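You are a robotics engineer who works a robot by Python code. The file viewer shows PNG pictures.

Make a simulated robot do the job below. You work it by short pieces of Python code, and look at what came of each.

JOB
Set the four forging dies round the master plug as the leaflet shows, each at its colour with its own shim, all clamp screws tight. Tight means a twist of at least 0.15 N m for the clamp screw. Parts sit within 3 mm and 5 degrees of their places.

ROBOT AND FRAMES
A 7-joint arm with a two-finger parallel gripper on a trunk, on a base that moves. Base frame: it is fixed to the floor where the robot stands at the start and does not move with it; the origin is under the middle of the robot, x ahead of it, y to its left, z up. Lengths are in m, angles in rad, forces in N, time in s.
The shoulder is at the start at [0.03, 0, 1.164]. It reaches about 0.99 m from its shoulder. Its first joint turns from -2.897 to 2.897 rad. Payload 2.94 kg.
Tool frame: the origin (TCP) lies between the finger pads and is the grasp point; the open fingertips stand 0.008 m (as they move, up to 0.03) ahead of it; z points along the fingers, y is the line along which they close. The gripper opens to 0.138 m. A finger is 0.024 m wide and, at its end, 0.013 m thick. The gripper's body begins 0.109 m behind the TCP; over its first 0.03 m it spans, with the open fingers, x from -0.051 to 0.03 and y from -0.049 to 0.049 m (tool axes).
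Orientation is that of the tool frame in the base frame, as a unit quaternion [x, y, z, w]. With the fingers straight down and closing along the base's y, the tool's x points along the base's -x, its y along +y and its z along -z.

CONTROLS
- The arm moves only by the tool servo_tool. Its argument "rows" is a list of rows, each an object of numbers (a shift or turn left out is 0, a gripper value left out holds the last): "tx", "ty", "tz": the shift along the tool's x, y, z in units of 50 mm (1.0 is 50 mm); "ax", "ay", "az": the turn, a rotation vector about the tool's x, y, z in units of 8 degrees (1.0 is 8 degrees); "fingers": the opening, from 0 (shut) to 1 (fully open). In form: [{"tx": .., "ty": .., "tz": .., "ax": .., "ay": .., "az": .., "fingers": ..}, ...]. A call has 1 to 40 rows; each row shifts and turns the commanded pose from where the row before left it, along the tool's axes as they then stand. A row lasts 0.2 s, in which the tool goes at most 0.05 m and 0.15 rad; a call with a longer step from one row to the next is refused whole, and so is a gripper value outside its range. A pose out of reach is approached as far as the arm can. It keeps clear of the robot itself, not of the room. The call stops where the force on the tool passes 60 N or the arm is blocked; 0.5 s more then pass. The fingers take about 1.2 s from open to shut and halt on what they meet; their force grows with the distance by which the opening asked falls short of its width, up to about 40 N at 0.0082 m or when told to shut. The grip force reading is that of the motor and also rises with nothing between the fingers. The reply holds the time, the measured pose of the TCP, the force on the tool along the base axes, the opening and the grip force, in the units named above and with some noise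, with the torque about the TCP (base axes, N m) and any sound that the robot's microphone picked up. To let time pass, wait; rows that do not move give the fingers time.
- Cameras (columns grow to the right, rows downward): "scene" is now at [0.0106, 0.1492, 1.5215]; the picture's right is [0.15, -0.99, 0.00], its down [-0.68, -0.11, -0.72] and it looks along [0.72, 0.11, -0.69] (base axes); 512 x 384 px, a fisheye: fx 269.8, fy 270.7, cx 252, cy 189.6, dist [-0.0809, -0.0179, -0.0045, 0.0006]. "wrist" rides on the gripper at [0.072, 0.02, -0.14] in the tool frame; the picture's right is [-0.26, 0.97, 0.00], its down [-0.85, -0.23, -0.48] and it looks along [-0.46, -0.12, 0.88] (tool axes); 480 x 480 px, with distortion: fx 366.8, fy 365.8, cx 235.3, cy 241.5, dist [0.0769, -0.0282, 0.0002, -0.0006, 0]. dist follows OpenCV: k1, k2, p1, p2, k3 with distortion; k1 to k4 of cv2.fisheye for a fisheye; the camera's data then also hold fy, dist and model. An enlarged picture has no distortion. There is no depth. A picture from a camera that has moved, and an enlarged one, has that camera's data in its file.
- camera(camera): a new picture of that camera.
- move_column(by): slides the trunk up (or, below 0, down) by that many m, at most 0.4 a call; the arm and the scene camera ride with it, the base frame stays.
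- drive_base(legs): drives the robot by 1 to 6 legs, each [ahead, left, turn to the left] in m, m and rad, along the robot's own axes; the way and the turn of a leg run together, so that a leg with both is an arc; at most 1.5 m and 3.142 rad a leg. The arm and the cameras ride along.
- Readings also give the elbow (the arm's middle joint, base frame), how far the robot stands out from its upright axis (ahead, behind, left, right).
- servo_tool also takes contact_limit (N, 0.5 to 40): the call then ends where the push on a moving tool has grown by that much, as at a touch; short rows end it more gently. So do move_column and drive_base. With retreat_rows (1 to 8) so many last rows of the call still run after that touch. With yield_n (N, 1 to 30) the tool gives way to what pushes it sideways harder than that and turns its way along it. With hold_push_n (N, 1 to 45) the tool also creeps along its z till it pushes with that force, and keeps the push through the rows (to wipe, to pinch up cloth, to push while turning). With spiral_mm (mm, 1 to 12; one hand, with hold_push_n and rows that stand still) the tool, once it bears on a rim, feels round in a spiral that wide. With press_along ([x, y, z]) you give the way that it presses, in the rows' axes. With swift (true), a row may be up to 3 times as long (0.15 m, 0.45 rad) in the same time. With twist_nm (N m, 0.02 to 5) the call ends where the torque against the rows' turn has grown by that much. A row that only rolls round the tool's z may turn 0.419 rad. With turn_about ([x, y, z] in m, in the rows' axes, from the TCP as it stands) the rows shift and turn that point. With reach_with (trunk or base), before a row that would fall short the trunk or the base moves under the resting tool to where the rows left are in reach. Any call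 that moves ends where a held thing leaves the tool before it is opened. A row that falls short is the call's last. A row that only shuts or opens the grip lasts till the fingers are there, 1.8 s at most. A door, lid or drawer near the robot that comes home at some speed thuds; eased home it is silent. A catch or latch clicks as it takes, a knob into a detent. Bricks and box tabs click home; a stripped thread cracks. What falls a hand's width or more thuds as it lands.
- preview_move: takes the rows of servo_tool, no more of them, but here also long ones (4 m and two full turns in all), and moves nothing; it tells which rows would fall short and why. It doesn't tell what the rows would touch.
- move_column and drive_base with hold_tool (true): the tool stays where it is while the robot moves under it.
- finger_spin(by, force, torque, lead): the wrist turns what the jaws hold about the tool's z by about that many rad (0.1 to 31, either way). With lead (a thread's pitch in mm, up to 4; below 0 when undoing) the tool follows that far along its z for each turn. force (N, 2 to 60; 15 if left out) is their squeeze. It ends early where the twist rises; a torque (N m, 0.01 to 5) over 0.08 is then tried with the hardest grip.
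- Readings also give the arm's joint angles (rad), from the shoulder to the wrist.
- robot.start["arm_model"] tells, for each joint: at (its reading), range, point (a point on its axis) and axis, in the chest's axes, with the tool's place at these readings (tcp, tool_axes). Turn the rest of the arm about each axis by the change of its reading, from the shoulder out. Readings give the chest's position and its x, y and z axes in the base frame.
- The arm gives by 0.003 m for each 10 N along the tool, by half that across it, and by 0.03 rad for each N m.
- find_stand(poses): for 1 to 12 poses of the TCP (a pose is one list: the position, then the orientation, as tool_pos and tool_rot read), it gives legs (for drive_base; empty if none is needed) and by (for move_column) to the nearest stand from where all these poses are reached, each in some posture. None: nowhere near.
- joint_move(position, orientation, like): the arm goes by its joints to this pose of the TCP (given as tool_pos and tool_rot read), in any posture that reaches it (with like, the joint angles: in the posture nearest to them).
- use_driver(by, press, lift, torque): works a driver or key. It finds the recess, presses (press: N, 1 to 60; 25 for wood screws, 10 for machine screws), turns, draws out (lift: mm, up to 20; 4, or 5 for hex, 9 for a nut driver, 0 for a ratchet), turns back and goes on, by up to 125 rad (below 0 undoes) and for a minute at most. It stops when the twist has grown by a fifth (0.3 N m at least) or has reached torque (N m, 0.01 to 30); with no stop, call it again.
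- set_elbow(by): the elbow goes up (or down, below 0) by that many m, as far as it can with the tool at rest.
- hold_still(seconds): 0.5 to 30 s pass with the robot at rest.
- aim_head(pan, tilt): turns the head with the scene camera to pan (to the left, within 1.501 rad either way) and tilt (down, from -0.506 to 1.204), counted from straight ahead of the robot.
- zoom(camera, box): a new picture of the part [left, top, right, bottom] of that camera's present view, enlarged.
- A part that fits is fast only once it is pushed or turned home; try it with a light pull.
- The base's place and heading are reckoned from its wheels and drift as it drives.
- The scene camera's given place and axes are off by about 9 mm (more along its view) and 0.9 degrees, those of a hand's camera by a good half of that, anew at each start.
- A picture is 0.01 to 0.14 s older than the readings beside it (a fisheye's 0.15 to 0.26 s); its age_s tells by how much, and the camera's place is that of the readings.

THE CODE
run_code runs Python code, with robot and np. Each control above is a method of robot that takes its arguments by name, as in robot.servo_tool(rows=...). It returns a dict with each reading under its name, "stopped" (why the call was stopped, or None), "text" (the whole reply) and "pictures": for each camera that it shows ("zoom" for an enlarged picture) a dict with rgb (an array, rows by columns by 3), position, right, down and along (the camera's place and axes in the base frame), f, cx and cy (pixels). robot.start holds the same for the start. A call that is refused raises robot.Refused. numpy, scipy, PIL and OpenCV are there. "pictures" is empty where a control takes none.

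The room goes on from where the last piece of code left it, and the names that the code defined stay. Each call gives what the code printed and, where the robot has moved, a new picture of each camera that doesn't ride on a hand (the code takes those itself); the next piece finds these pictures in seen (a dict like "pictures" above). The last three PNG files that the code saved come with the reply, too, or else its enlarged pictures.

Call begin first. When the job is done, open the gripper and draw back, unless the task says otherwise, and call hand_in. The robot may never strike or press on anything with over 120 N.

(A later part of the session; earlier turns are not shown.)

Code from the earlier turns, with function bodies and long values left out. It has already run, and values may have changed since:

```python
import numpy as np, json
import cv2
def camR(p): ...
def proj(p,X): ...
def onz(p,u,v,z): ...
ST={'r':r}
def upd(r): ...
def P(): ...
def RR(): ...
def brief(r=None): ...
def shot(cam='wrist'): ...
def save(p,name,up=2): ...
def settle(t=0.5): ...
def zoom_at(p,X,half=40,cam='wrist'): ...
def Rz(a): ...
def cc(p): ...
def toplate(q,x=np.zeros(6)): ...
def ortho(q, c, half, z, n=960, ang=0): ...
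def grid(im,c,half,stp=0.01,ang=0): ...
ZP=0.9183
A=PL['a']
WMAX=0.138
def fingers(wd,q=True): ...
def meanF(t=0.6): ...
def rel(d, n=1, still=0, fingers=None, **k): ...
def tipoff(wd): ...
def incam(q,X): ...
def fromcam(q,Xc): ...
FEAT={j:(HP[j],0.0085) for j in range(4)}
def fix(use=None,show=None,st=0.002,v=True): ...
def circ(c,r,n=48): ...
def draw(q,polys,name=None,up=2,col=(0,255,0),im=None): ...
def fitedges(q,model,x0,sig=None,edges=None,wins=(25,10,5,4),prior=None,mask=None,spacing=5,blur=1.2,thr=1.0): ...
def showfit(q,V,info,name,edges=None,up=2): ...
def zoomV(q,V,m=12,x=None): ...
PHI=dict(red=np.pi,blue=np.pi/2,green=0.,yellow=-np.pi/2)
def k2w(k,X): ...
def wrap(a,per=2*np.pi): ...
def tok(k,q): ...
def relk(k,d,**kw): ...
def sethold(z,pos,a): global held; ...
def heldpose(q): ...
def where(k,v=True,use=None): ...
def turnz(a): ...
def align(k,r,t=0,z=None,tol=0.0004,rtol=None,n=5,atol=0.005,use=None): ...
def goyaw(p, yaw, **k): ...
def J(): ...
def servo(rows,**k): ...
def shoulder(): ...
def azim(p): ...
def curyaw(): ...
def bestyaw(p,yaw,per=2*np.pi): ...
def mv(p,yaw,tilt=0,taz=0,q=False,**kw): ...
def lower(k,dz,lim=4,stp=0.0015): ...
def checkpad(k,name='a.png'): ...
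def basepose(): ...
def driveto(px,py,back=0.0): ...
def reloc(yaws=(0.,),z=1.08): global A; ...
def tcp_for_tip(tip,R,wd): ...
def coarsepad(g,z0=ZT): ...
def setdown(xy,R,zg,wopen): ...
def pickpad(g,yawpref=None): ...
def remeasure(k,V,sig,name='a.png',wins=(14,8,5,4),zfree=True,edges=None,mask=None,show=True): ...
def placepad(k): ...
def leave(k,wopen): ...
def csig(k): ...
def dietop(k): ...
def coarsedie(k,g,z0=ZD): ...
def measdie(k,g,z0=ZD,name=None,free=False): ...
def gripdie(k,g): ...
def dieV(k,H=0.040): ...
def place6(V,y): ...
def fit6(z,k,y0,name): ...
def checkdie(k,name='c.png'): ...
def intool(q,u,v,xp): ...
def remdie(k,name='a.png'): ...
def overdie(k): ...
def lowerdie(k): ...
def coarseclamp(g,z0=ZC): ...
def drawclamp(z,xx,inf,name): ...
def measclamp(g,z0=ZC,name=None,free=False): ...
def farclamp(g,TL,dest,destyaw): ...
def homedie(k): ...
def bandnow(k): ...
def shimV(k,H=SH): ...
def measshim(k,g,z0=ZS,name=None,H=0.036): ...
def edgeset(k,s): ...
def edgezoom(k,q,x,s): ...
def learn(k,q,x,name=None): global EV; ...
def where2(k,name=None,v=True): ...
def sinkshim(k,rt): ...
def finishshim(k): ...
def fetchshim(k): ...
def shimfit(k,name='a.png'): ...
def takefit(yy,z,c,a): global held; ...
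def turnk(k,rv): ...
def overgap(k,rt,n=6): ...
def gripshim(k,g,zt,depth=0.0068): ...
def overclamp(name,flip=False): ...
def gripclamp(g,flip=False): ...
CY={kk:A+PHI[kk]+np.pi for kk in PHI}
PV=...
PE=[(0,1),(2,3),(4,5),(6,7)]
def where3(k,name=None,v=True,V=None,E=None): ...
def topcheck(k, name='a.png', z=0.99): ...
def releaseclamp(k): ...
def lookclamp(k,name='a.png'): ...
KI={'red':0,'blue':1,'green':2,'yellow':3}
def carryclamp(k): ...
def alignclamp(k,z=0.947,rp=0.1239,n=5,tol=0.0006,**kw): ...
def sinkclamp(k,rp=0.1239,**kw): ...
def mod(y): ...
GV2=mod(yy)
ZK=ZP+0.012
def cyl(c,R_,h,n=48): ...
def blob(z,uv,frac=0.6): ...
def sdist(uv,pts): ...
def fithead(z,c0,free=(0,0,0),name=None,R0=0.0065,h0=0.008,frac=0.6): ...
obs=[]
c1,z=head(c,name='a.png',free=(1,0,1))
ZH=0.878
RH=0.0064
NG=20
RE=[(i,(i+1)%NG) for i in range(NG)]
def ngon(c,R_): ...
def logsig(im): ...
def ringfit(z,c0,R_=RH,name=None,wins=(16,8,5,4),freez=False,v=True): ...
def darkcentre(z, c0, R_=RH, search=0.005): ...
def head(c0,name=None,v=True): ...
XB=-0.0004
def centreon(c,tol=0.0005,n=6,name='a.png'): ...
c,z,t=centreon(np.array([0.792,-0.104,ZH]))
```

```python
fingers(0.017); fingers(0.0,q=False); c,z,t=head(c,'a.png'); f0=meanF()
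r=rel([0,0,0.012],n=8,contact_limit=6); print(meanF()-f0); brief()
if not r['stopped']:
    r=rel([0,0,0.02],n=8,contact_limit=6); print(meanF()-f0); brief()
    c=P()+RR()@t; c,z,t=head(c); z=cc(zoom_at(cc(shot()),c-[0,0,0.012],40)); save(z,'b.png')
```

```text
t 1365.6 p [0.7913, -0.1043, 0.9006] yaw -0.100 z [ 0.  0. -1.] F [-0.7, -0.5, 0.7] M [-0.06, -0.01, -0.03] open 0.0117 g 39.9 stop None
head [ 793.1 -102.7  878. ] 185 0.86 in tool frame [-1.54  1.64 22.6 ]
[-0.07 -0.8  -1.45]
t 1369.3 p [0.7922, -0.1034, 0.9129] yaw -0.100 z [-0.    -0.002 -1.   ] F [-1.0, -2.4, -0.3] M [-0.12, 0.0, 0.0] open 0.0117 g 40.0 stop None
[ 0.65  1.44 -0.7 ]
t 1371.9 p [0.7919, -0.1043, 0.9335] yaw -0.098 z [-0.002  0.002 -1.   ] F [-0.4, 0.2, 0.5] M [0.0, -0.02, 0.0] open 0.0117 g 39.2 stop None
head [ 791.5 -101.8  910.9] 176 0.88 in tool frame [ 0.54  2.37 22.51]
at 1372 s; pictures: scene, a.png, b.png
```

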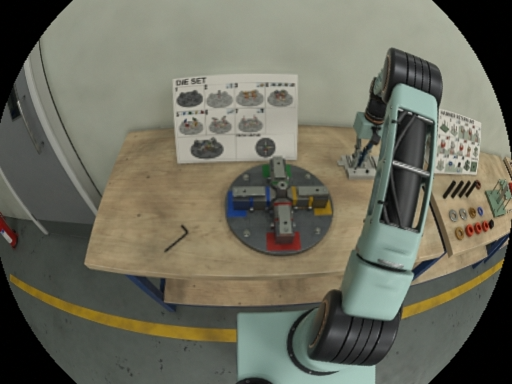

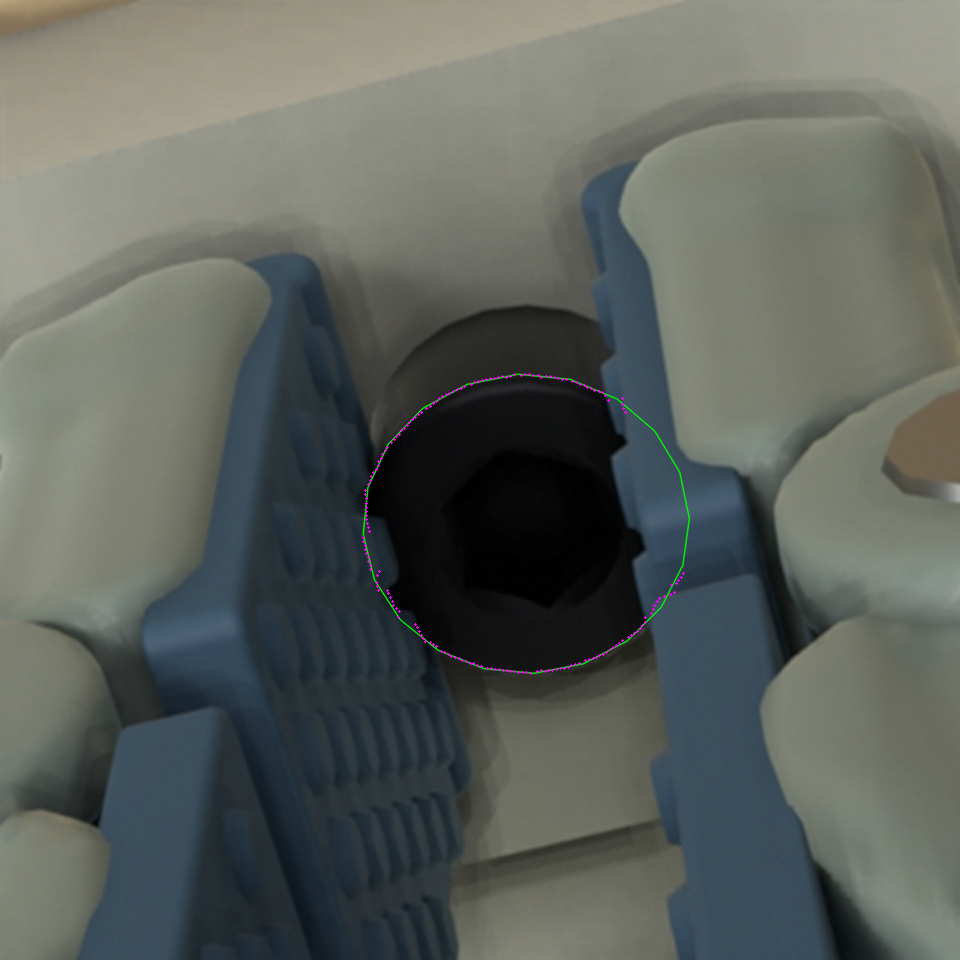

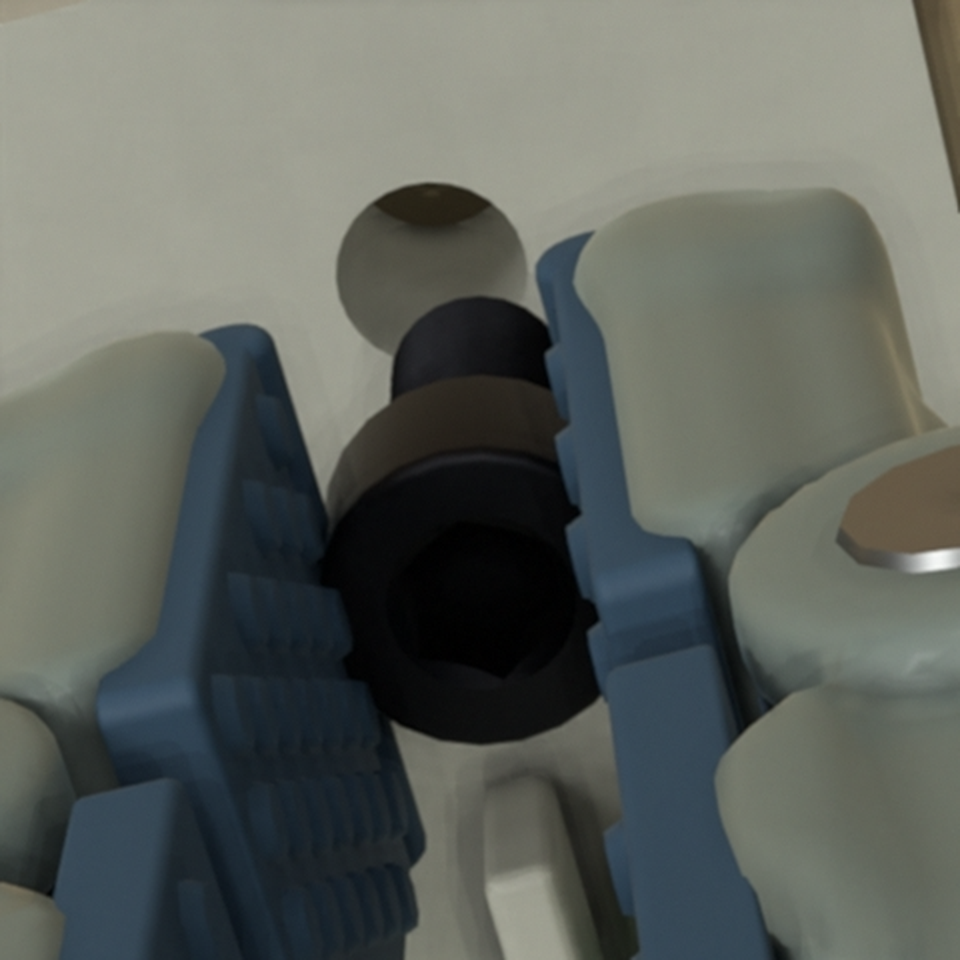

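```python
for i in range(3):
    c,z,t=head(c,'a.png'); print((incam(z,c)*1000).round(2), ((RR().T@(z['position']-P()))*1000).round(2))
```

```text
head [ 791.5 -101.8  910.9] 175 0.88 in tool frame [ 0.52  2.37 22.61]
[  1.02 -14.27 171.95] [  68.78   19.5  -134.93]
head [ 791.5 -101.8  910.9] 177 0.88 in tool frame [ 0.53  2.38 22.61]
[  1.03 -14.27 171.94] [  68.78   19.5  -134.93]
head [ 791.5 -101.8  910.9] 178 0.88 in tool frame [ 0.52  2.37 22.61]
[  1.02 -14.27 171.95] [  68.78   19.5  -134.93]
at 1374 s; pictures: scene, a.png
```

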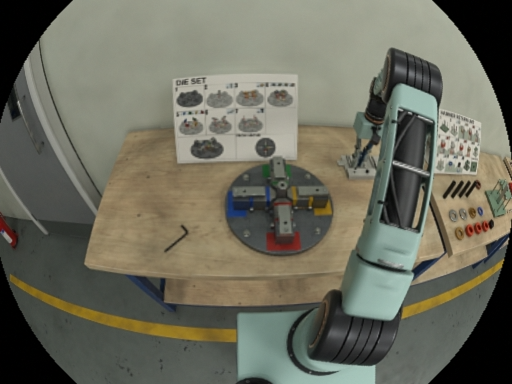

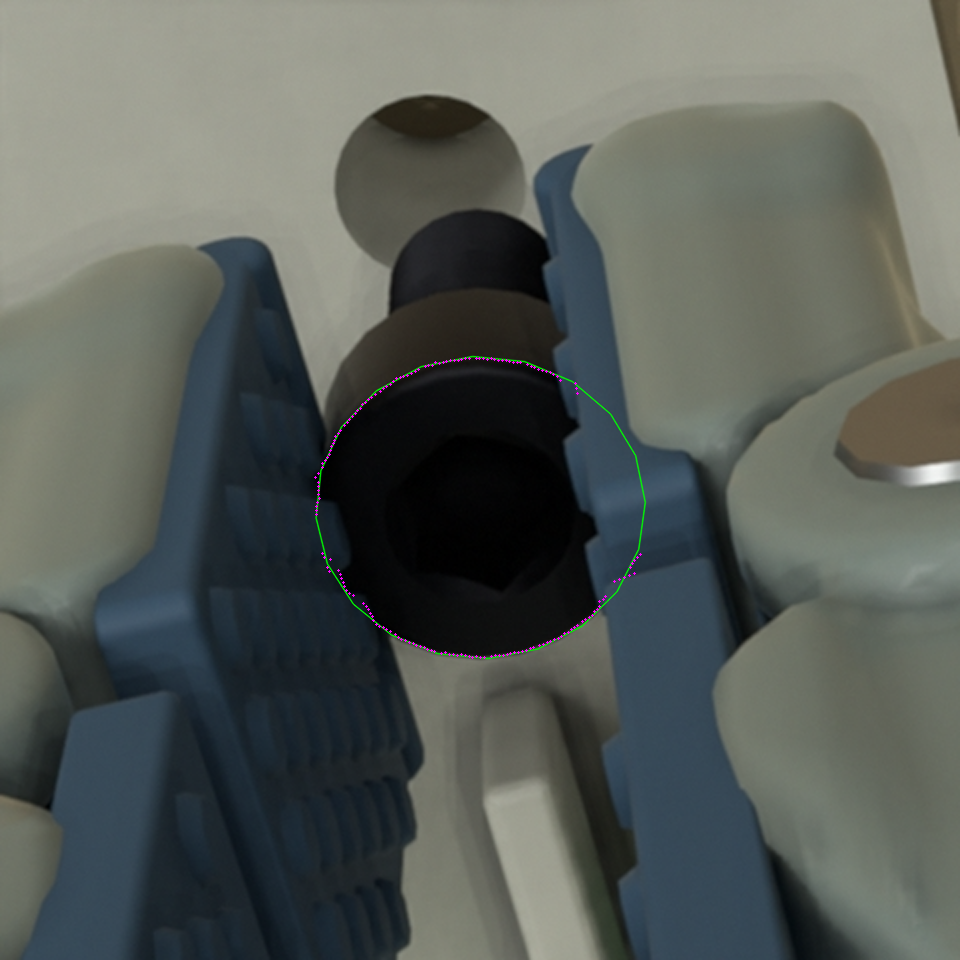

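```python
CT=dict(p=RR().T@(z['position']-P()),R=RR().T@camR(z))
def tohand(z):
    q=dict(z); q['position']=CT['p'].copy(); q['right'],q['down'],q['along']=CT['R'].T; return q
zh=tohand(z)
for nm,(u,v) in dict(Lnear=(268,243),Lfar=(424,775),Rnear=(540,158)).items(): print(nm,(onz(zh,u/2,v/2,0.0284)*1000).round(2))
o=ortho(zh,(0,0.002),0.02,0.0284,900); save(grid(o,(0,0.002),0.02,0.002),'b.png',1)
top=np.array([0.00052,0.00237,0.0226])
for L in (0.016,0.018,0.020,0.022): print(L,proj(zh,top+[0.004*0.97,0.004*0.25,0.008+L])[0]*2)
draw(zh,[circ(top+[0,0,0.008],RH),circ(top+[0,0,0.008+0.020],0.004)],'a.png')
```

```text
Lnear [11.22 -3.3  28.4 ]
Lfar [-13.09  -3.67  28.4 ]
Rnear [11.78  7.88 28.4 ]
0.016 [474.3103 198.5922]
0.018 [474.001  182.7399]
0.02 [473.6973 167.1732]
0.022 [473.399  151.8845]
at 1374 s; pictures: b.png, a.png
```

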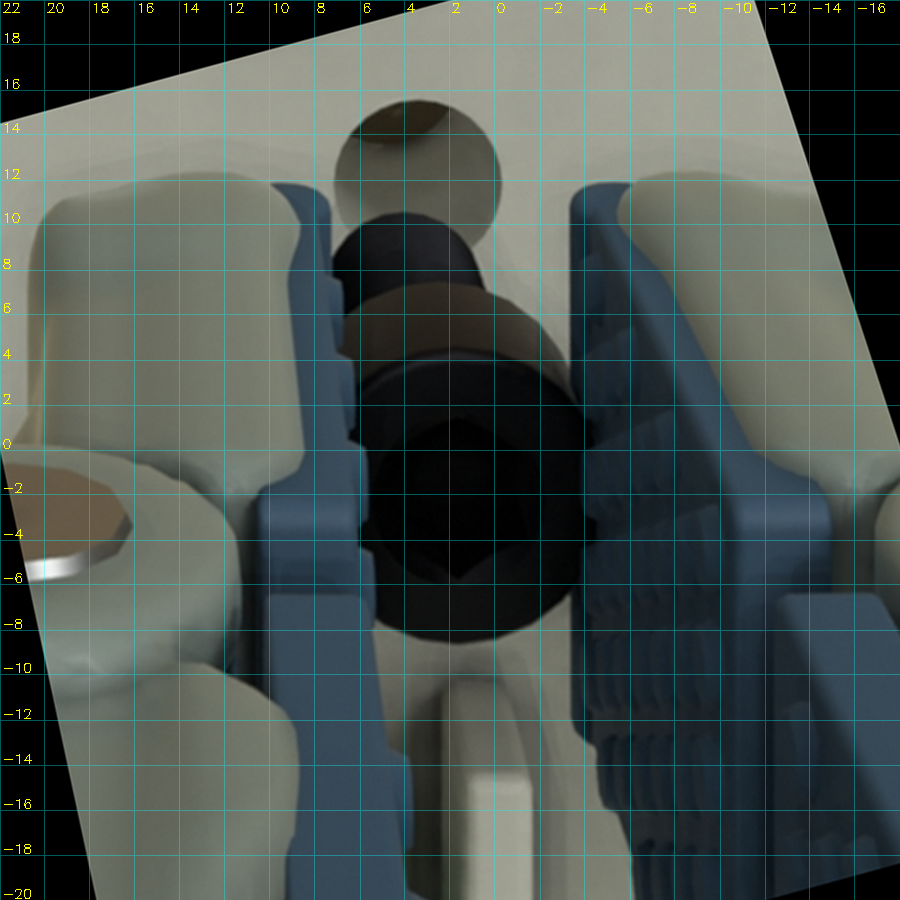

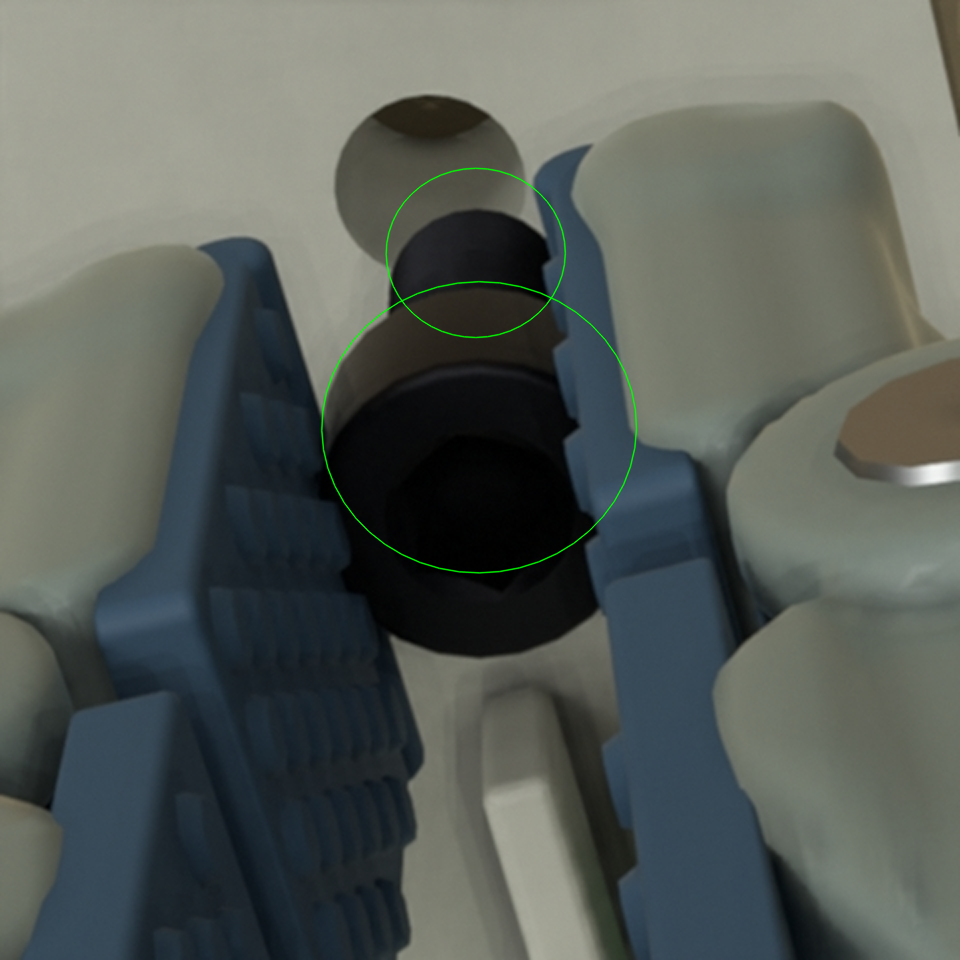

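```python
HC=np.array([-0.0002,0.0022])      # the fingers' middle in my hand frame
def holdscrew(top):
    global SC
    SC=dict(top=incam(zh,top),tip=incam(zh,top+[0,0,0.024]))
holdscrew(top)
def postfix(k,name=None,V=None,E=None):
    V=(GV2 if k=='green' else PV) if V is None else V; E=PE if E is None else E
    settle(); q,x,u=fix(v=False,use=[j for j in FEAT if j!=KI[k]]); q=tok(k,q); z=tok(k,zoomV(q,np.r_[V,[[0.093,0,ZP+0.03]]],12,x)); o=np.array([0.103,0,0])
    mod=lambda y: (V-o)@Rz(y[2]).T+o+[y[0],y[1],0]
    yy,inf=fitedges(z,mod,np.zeros(3),edges=E,wins=(18,9,5,4),prior=[0.003,0.003,0.003],spacing=2,thr=0.6)
    R=Rz(-yy[2])@camR(z); zc=dict(z); zc['position']=Rz(-yy[2])@(z['position']-o-[yy[0],yy[1],0])+o; zc['right'],zc['down'],zc['along']=R.T
    im=showfit(z,mod(yy),inf,None,edges=E) if name else None
    return zc,im,'holes %s edges %s %d %.2f'%(u,(yy*1000).round(1),inf['n'],inf['inl'])
def wheretip(k,name=None):
    zc,im,s=postfix(k,name); tip=fromcam(zc,SC['tip']); print(s,'tip',(tip*1000).round(1))
    if name: draw(zc,[circ(tip,0.004),circ([HT[k][0],HT[k][1],ZK],0.005),circ([0.1243,0,0.9323],0.003)],name,im=im,col=(255,255,0))
    return tip
HT=dict(red=(0.1036,0.0002),blue=(0.1032,0.0002),yellow=(0.1030,-0.0002),green=(0.1038,-0.0002))
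def aligntip(k,z=ZK+0.003,n=6,tol=0.0005):
    for i in range(n+1):
        tip=wheretip(k,'a.png'); d=np.array([HT[k][0]-tip[0],HT[k][1]-tip[1],z-tip[2]])
        if np.abs(d[:2]).max()<tol and abs(d[2])<0.002: return True
        if i==n: return False
        if abs(d[2])<0.0015: d[2]=0
        if np.linalg.norm(d)<0.002: d*=0.7
        relk(k,d,n=max(1,int(np.ceil(np.linalg.norm(d)/0.003))))
k='red'
mv([P()[0],P()[1],1.04],curyaw(),q=True); mv(k2w(k,[0.1035,0,1.04]),CY[k],q=True); mv(k2w(k,[0.1035,0,0.992]),CY[k],step=0.015)
print(aligntip(k))
```

```text
t 1378.2 p [0.5963, 0.1918, 0.9934] yaw -0.106 z [ 0.     0.002 -1.   ] F [-0.4, -1.1, -0.6] M [0.01, 0.0, 0.03] open 0.0117 g 40.0 stop None
   J [-0.098, 0.136, 0.061, 2.334, -0.01, 0.674, 0.161] elbow [0.351, 0.1781, 1.5189]
holes [1, 2] edges [ 0.2  0.1 -0.2] 201 0.81 tip [103.   -1.7 948.8]
holes [1, 2] edges [ 0.2 -0.  -0.9] 201 0.70 tip [103.2   0.2 932.5]
True
at 1381 s; pictures: scene, a.png
```

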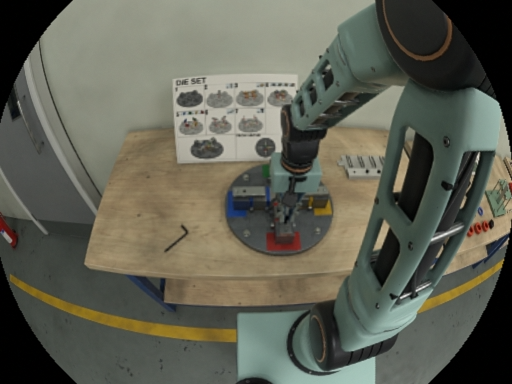

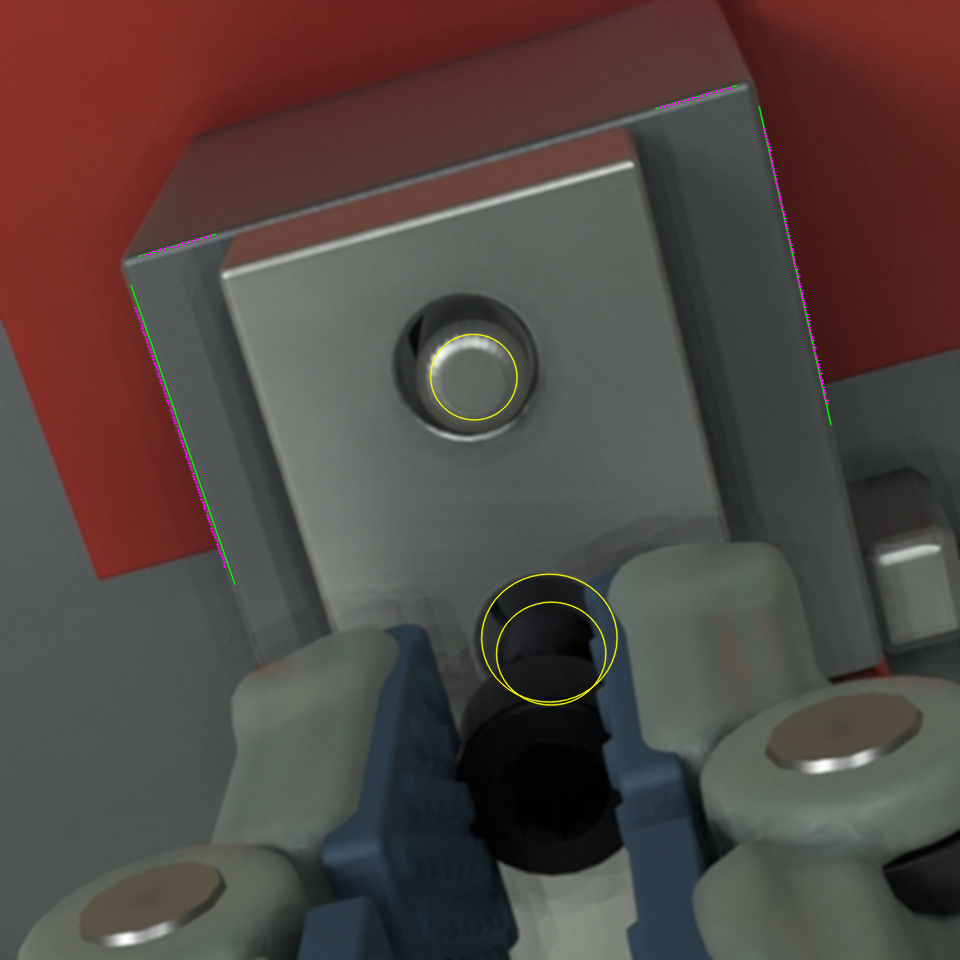

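```python
f0=meanF(); r=relk(k,[0.0003,0,-0.007],n=7,contact_limit=3); print(r['stopped']); tip=wheretip(k); print(meanF()-f0)
if not r['stopped']:
    hit=lower(k,0.012,lim=3,stp=0.001); tip=wheretip(k,'a.png'); print(meanF()-f0); brief(); print(ST['r']['text'])
```

```text
None
holes [1] edges [-0.3 -0.3 -1.2] 201 1.00 tip [102.2   0.1 924.8]
[ 0.96  0.38 -0.6 ]
  touch; F [-1.5, -0.6, -0.2] M [0.0, 0.01, -0.03]
holes [1] edges [-0.5 -0.5 -1.2] 201 1.00 tip [103.1  -0.3 922. ]
[ 0.04  0.16 -0.48]
t 1386.6 p [0.5955, 0.1894, 0.9667] yaw -0.106 z [ 0.     0.002 -1.   ] F [-0.8, 0.3, 0.2] M [0.02, 0.02, 0.02] open 0.0117 g 39.6 stop None
time_s: 1386.6
tool_pos: [0.5955, 0.1894, 0.9667]
tool_rot: [0.053, 0.999, 0.001, 0.0]
contact_force: [-0.8, 0.3, 0.2]
mean force: [-0.52, 0.24, -0.44]
moment: [0.02, 0.02, 0.02]
opening: 0.0117
grip_force: 39.6
joint angles: [-0.098, 0.199, 0.058, 2.356, -0.017, 0.586, 0.162]
elbow: [0.3721, 0.1798, 1.5112]
trunk travel left (down, up): [-0.386, 0.068]
robot x, y, heading: [0.2373, 0.1813, -0.117]
stands out: [0.404, 0.283, 0.283, 0.283]
chest position: [0.2393, 0.1822, 1.1656]
chest axes: [[0.9935, -0.1141, 0.0], [0.1141, 0.9935, 0.0], [0.0, 0.0, 1.0]]
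head pan, tilt: [0.0, 0.901]
at 1387 s; pictures: scene, a.png
```

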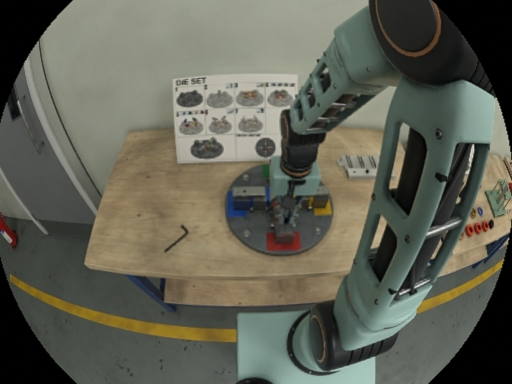

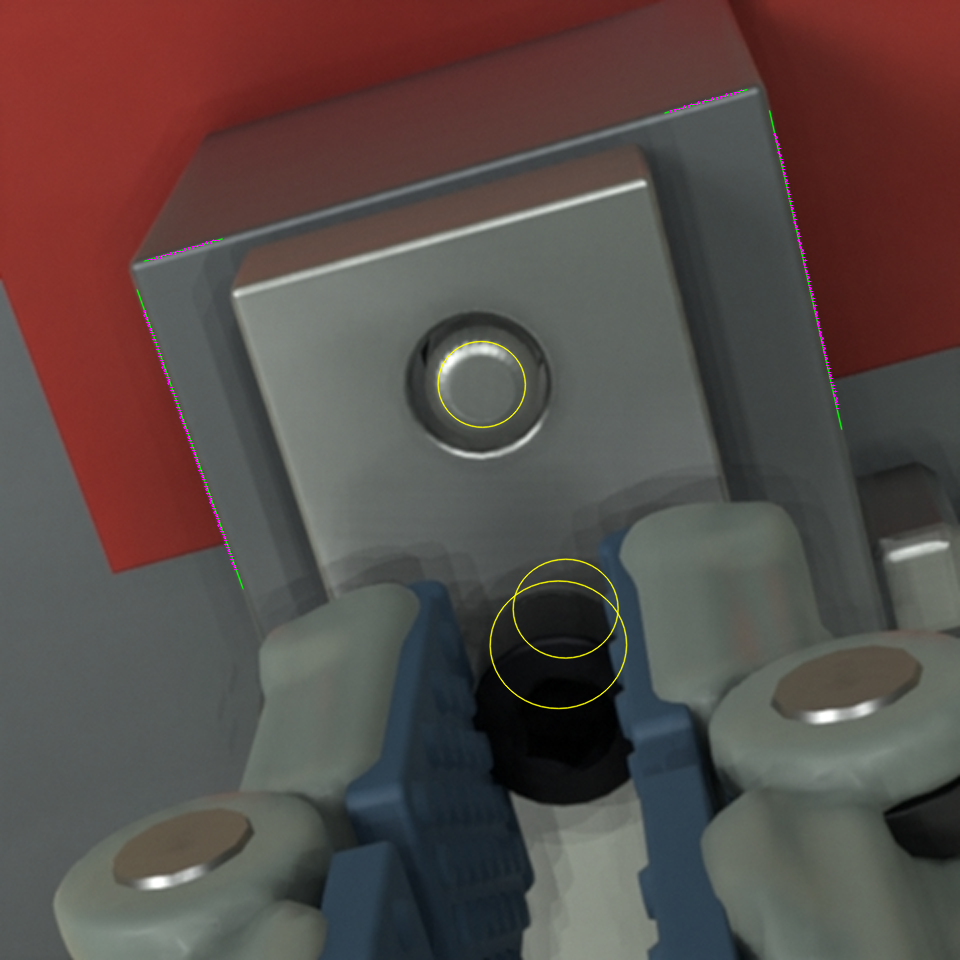

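```python
def kF(k): return Rz(-A-PHI[k])@meanF()
r=rel([0,0,-0.002],n=4); tip=wheretip(k); print(kF(k))
for d in ([0.001,0,0],[-0.002,0,0],[0.001,0.001,0],[0,-0.002,0],[0,0.001,0]):
    relk(k,d,n=2); tip=wheretip(k); print('   ',d,kF(k))
```

```text
holes [1] edges [-0.5 -0.5 -1.2] 201 1.00 tip [103.1  -0.3 922. ]
[2.6554 0.1805 2.63  ]
holes [1] edges [-0.5 -0.5 -1.2] 201 1.00 tip [103.1  -0.3 922. ]
    [0.001, 0, 0] [1.5836 0.242  5.09  ]
holes [1] edges [-0.6 -0.5 -1.4] 201 1.00 tip [103.1  -0.3 921.9]
    [-0.002, 0, 0] [ 3.2123 -0.1547  5.61  ]
holes [1] edges [-0.5 -0.5 -1.3] 201 1.00 tip [103.1  -0.3 921.9]
    [0.001, 0.001, 0] [ 1.1085 -2.4903  2.36  ]
holes [1] edges [-0.5 -0.5 -1. ] 201 1.00 tip [103.1  -0.3 921.9]
    [0, -0.002, 0] [1.3057 2.3748 5.89  ]
holes [1] edges [-0.5 -0.5 -1.2] 201 1.00 tip [103.1  -0.3 922. ]
    [0, 0.001, 0] [0.9492 0.5492 5.17  ]
at 1397 s; pictures: scene, 2843_zoom.png, 2844_zoom.png, 2845_zoom.png
```

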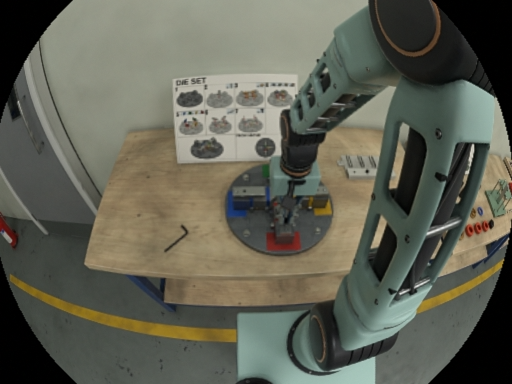

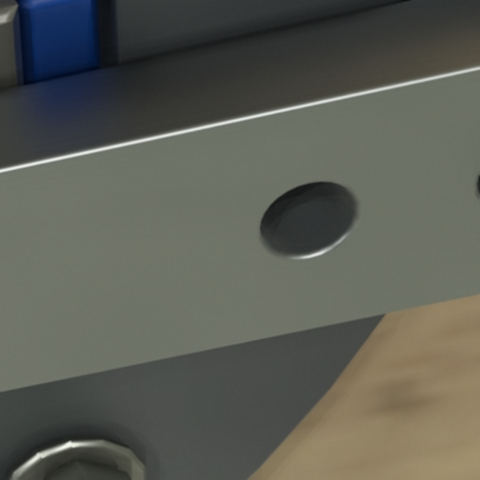

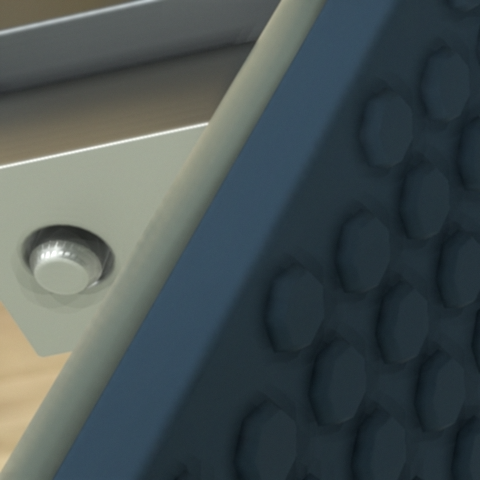

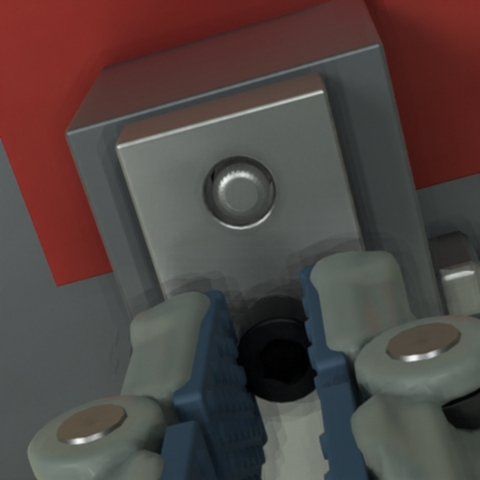

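```python
relk(k,[0.0004,0,0.0008]); print(kF(k)); brief()
r=upd(robot.finger_spin(by=6.28,force=15,lead=1.25,torque=0.08)); print(r['text']); save(shot(),'a.png',2)
```

```text
[ 0.9406 -0.1553  2.65  ]
t 1397.8 p [0.5955, 0.1894, 0.9667] yaw -0.106 z [ 0.     0.002 -1.   ] F [-1.2, -0.3, 1.9] M [0.01, 0.02, 0.03] open 0.0117 g 39.7 stop None
time_s: 1415.0
tool_pos: [0.5953, 0.1914, 0.9654]
tool_rot: [0.999, -0.053, -0.001, -0.004]
contact_force: [-1.0, 0.3, -0.2]
mean force: [0.09, 0.11, -0.03]
moment: [0.0, 0.03, -0.03]
opening: 0.0185
grip_force: 1.0
joint angles: [-1.11, 0.379, -1.07, 2.36, 0.562, 0.674, 2.749]
elbow: [0.3755, 0.2861, 1.4942]
trunk travel left (down, up): [-0.386, 0.068]
robot x, y, heading: [0.2373, 0.1813, -0.117]
stands out: [0.45, 0.283, 0.283, 0.283]
chest position: [0.2386, 0.1822, 1.1657]
chest axes: [[0.9935, -0.1141, 0.0], [0.1141, 0.9935, 0.0], [0.0, 0.0, 1.0]]
head pan, tilt: [0.0, 0.901]
fingers rolled: 6.283
strokes: 3
at 1415 s; pictures: scene, a.png
```

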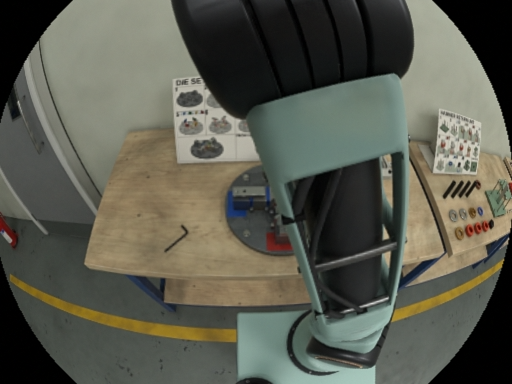

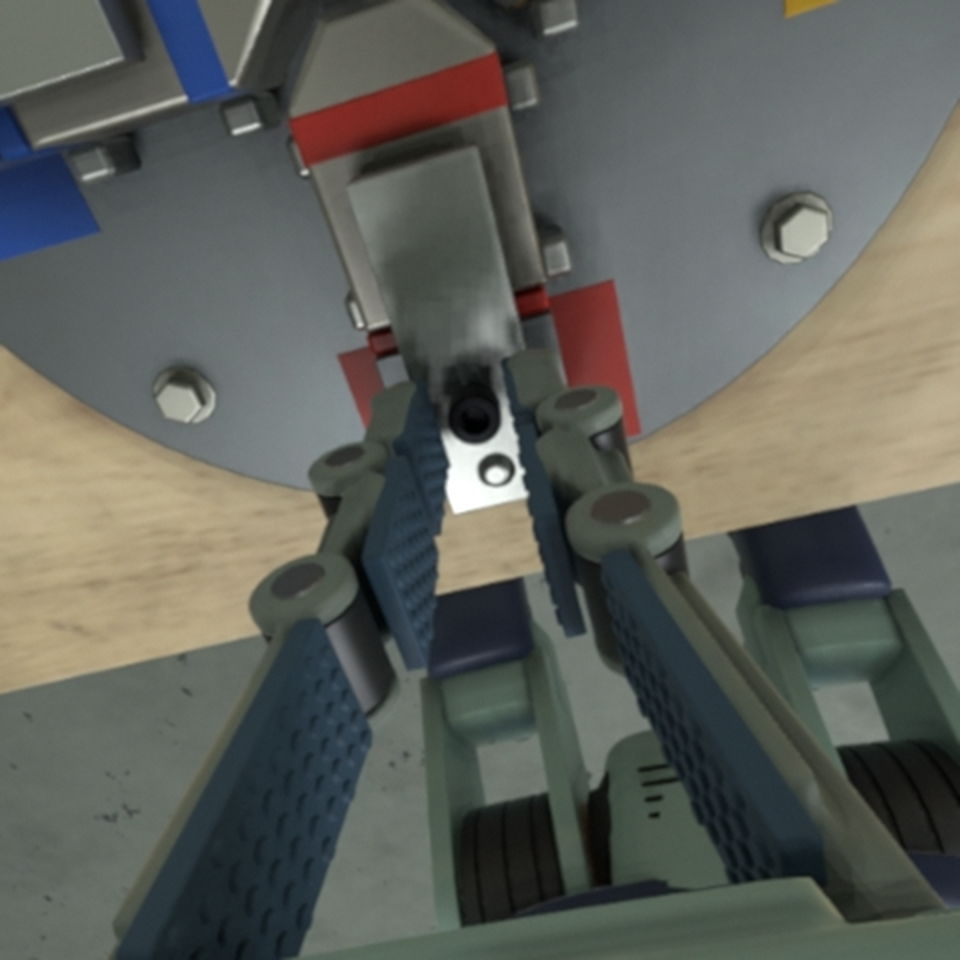

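```python
def headheight(k,z0,name='a.png',xy=(0.1032,-0.0002)):
    zc,im,s=postfix(k,name); c0=np.array([xy[0],xy[1],z0])
    z1=dict(zc); zz=cc(zoom_at(cc(shot()),k2w(k,c0-[0,0,0.004]),40))
    # carry the correction of zc over to the closer picture (same camera place)
    qq=tok(k,toplate(cc(zoomV(tok(k,toplate(cc(shot()))),np.array([c0]),40))))
    for kk in ('rgb','f','cx','cy'): z1[kk]=zz[kk]
    return zc,zz,s
p=shot(); zz=zoom_at(cc(p),P()-[0,0,0.024],40); print({a:(p[a],zz[a]) for a in ('right','along','f','cx','cy')})
print(curyaw()); fingers(0.022); mv(P(),CY[k])
```

```text
{'right': (array([-0.3657, -0.9307, -0.007 ]), array([-0.3657, -0.9307, -0.007 ])), 'along': (array([-0.4427,  0.1806, -0.8783]), array([-0.4427,  0.1806, -0.8783])), 'f': (366.8, 2199.8), 'cx': (235.3, 226.7), 'cy': (241.5, 446.8)}
-3.247608912419816
t 1421.6 p [0.5944, 0.1884, 0.9666] yaw -0.104 z [ 0.006 -0.002 -1.   ] F [-0.6, -0.7, 0.0] M [-0.01, -0.02, 0.01] open 0.0217 g 0.1 stop None
   J [-0.496, 0.209, -0.368, 2.363, 0.133, 0.583, 0.014] elbow [0.3729, 0.2041, 1.5123]
at 1422 s; pictures: scene, 2854_zoom.png
```

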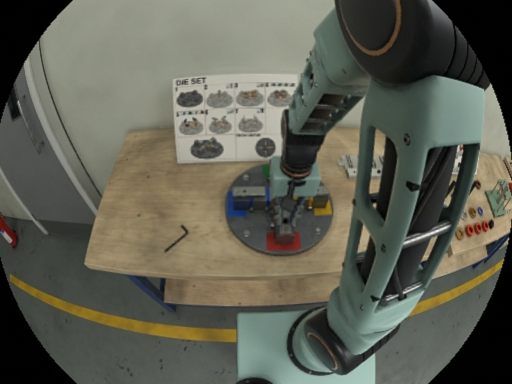

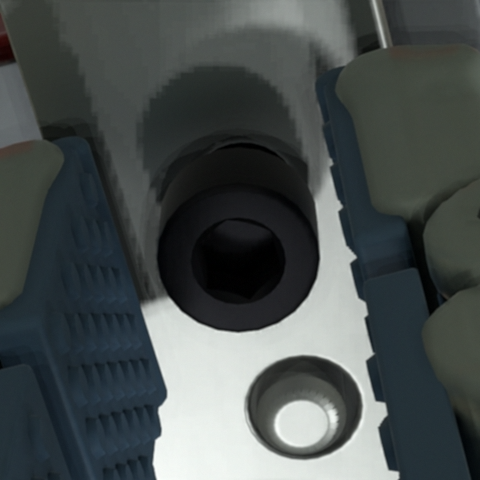

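```python
def headheight(k,z0,name='a.png',xy=(0.1033,-0.0001)):
    zc,im,s=postfix(k,name); c0=np.array([xy[0],xy[1],z0]); p=shot(); q=dict(p)
    for kk in ('position','right','down','along'): q[kk]=zc[kk]
    zz=zoom_at(q,c0-[0,0,0.004],40); z1=dict(zc)
    for kk in ('rgb','f','cx','cy'): z1[kk]=zz[kk]
    if 'fy' in zz: z1['fy']=zz['fy']
    c1=darkcentre(z1,c0); yy,inf=ringfit(z1,c1,wins=(8,5,4),v=False)
    o=z1['position']; d=yy-o; lam=(np.array(xy)-o[:2])@d[:2]/(d[:2]@d[:2]); top=o+lam*d
    yy,inf=ringfit(z1,top,wins=(5,4),v=False); d=yy-o; lam=(np.array(xy)-o[:2])@d[:2]/(d[:2]@d[:2]); top=o+lam*d
    th=fromcam(zh,incam(z1,top)); 
    print(s,'| top',(top*1000).round(1),inf['n'],inf['inl'],'gap under head %.1f'%((top[2]-0.008-ZK)*1000),'| off fingers',((th[:2]-HC)*1000).round(1),'depth %.1f'%((0.0284-th[2])*1000))
    if name:
        im=showfit(z1,ngon(top,RH),inf,None,edges=RE); draw(z1,[circ([xy[0],xy[1],ZK],RH)],name,im=im,col=(255,255,0))
    return top,th
top,th=headheight(k,0.9445)
```

```text
holes [1] edges [ 0.5 -0.  -2.2] 201 0.68 | top [103.3   0.1 943. ] 232 0.79 gap under head 4.7 | off fingers [0.1 1.3] depth 2.6
at 1422 s; pictures: scene, a.png
```

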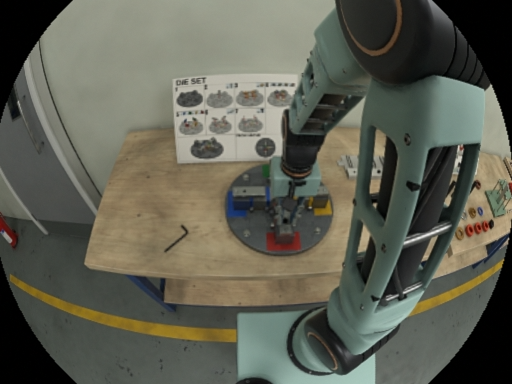

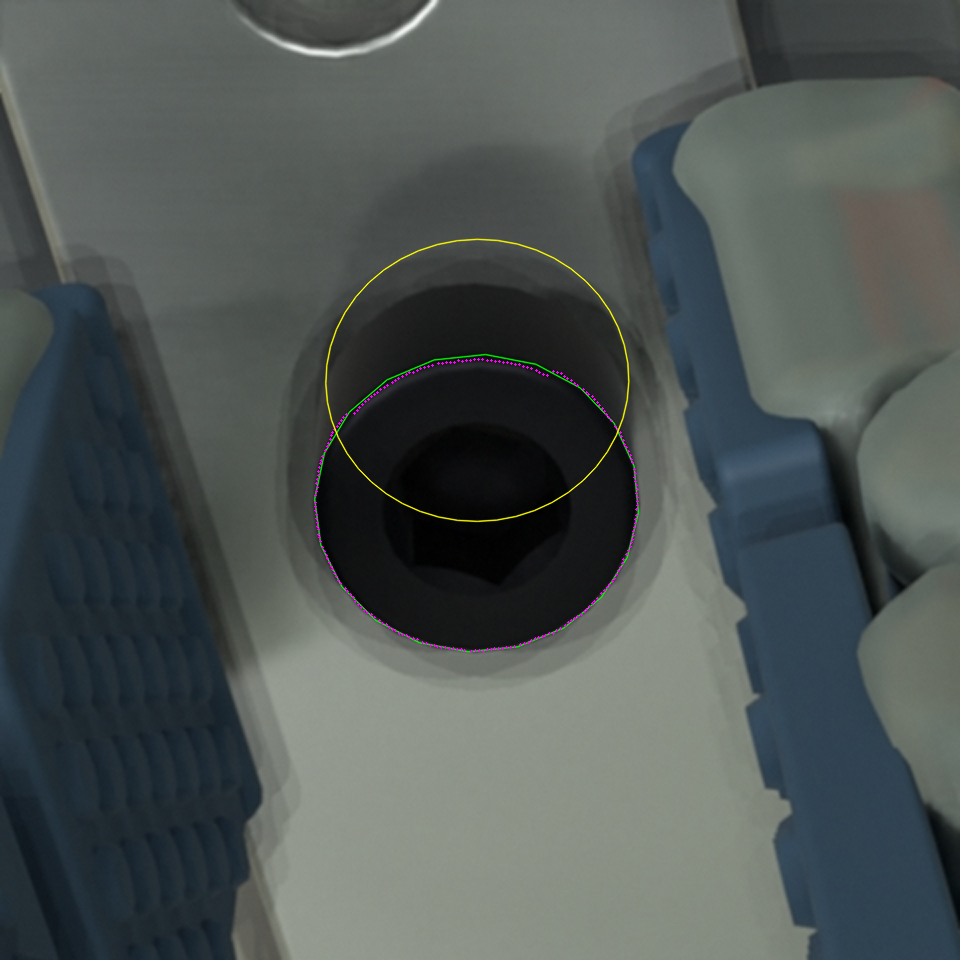

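```python
def spin(by,force=15,lead=0.02,torque=0.08):
    r=upd(robot.finger_spin(by=by,force=force,lead=lead,torque=torque))
    print([l for l in r['text'].split('\n') if not any(l.startswith(s) for s in ('trunk','robot x','stands','chest','head pan','elbow','tool_rot','contact_force'))], r['stopped']); return r
d=RR()@np.r_[th[:2]-HC,0]; d[2]=0.9636-P()[2]; rel(d,n=2,contact_limit=3); brief(); top,th=headheight(k,top[2])
r=spin(15.7)
fingers(0.022); mv(P(),CY[k]); top,th=headheight(k,top[2]-0.003)
```

```text
t 1422.8 p [0.5945, 0.1902, 0.9637] yaw -0.106 z [ 0.004 -0.002 -1.   ] F [0.2, -0.7, -0.1] M [-0.03, 0.02, 0.0] open 0.0217 g 0.1 stop None
holes [1] edges [-0.6 -0.6 -1.5] 200 1.00 | top [103.3   0.  942.2] 236 0.79 gap under head 3.9 | off fingers [0.3 0. ] depth 6.0
['time_s: 1468.5', 'tool_pos: [0.5939, 0.1916, 0.9631]', 'mean force: [-0.18, -0.1, -0.47]', 'moment: [0.01, -0.01, 0.04]', 'opening: 0.0184', 'grip_force: 0.3', 'joint angles: [-0.983, 0.325, -0.913, 2.354, 0.445, 0.639, 2.868]', 'fingers rolled: 15.708', 'strokes: 6'] None
t 1475.1 p [0.5927, 0.1901, 0.9638] yaw -0.106 z [ 0.006  0.004 -1.   ] F [0.8, 0.1, -0.8] M [0.02, -0.03, -0.01] open 0.0215 g 0.1 stop None
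   J [-0.384, 0.202, -0.251, 2.37, 0.096, 0.572, 0.047] elbow [0.3705, 0.1982, 1.5087]
holes [1] edges [-0.2 -0.2 -0.6] 200 0.98 | top [103.3   0.  939.5] 231 0.77 gap under head 1.2 | off fingers [-1.5  1.2] depth 1.8
at 1476 s; pictures: scene, a.png
```

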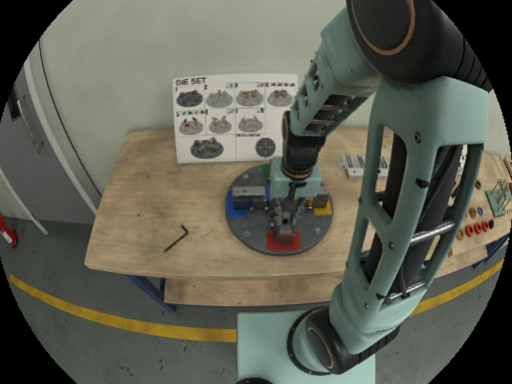

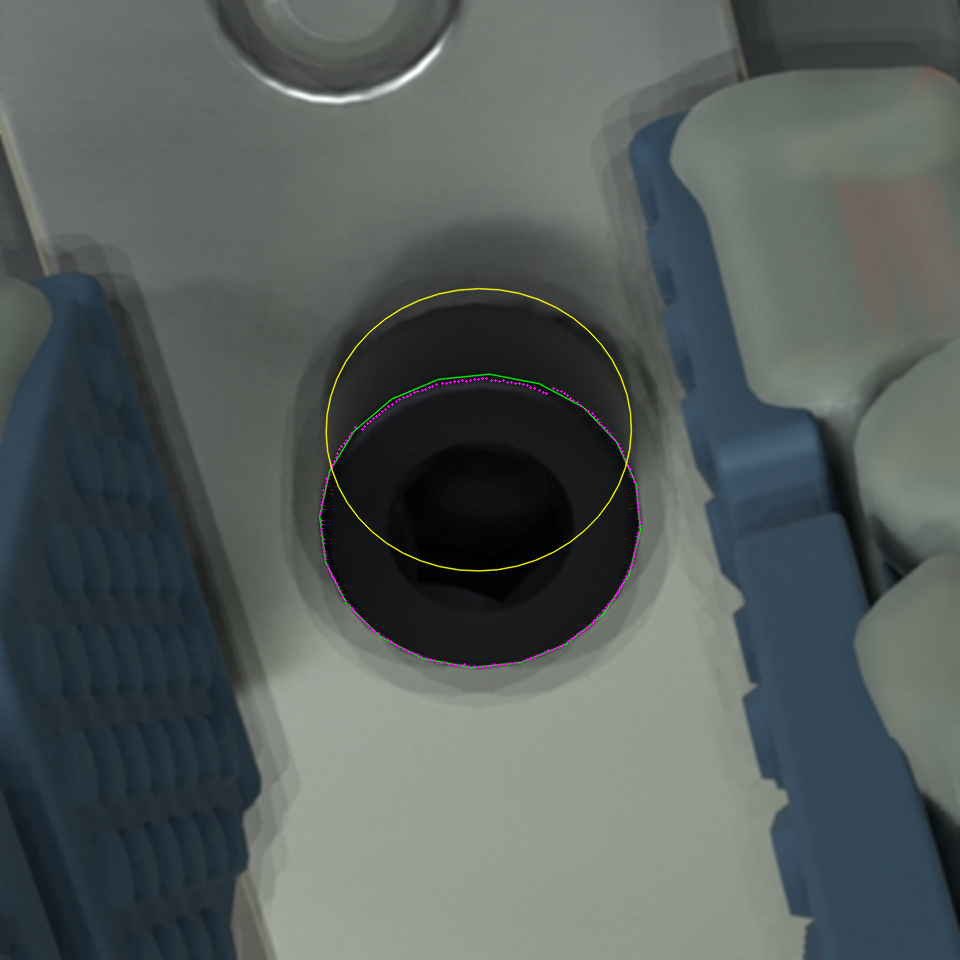

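```python
def recentre(k,top,n=3,tol=0.0007):
    for i in range(n+1):
        top,th=headheight(k,top[2]); e=th[:2]-HC
        if np.abs(e).max()<tol or i==n: return top,th
        d=RR()@np.r_[e,0]; d[2]=0; rel(d*0.75)
def touchclamp():
    r=rel([0,0,-0.012],n=16,contact_limit=3); assert r['stopped']; zt=P()[2]; print('fingertips on the clamp at TCP z',zt); return zt
top,th=recentre(k,top); zt=touchclamp(); top,th=headheight(k,top[2]); rel([0,0,zt+0.0033-P()[2]],n=2); brief(); top,th=headheight(k,top[2])
```

```text
holes [1] edges [-0.2 -0.2 -1. ] 200 0.98 | top [103.3   0.  939.5] 231 0.78 gap under head 1.2 | off fingers [-1.5  1.1] depth 1.7
holes [1] edges [-0.  -0.2 -1.2] 201 1.00 | top [103.3   0.  939.5] 231 0.78 gap under head 1.2 | off fingers [0.2 0.2] depth 1.8
fingertips on the clamp at TCP z 0.9589
holes [1] edges [-0.1 -0.1 -0. ] 200 0.97 | top [103.3   0.  939.6] 237 0.77 gap under head 1.3 | off fingers [-0.4  0.3] depth 7.1
t 1480.6 p [0.595, 0.1906, 0.9634] yaw -0.106 z [ 0.006  0.004 -1.   ] F [-0.2, 0.8, -0.4] M [0.0, 0.02, 0.0] open 0.0215 g 0.1 stop None
holes [1] edges [-0.4 -0.4 -0.9] 200 1.00 | top [103.3   0.  939.3] 232 0.79 gap under head 1.0 | off fingers [-0.3  0.4] depth 3.6
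at 1481 s; pictures: scene, a.png
```

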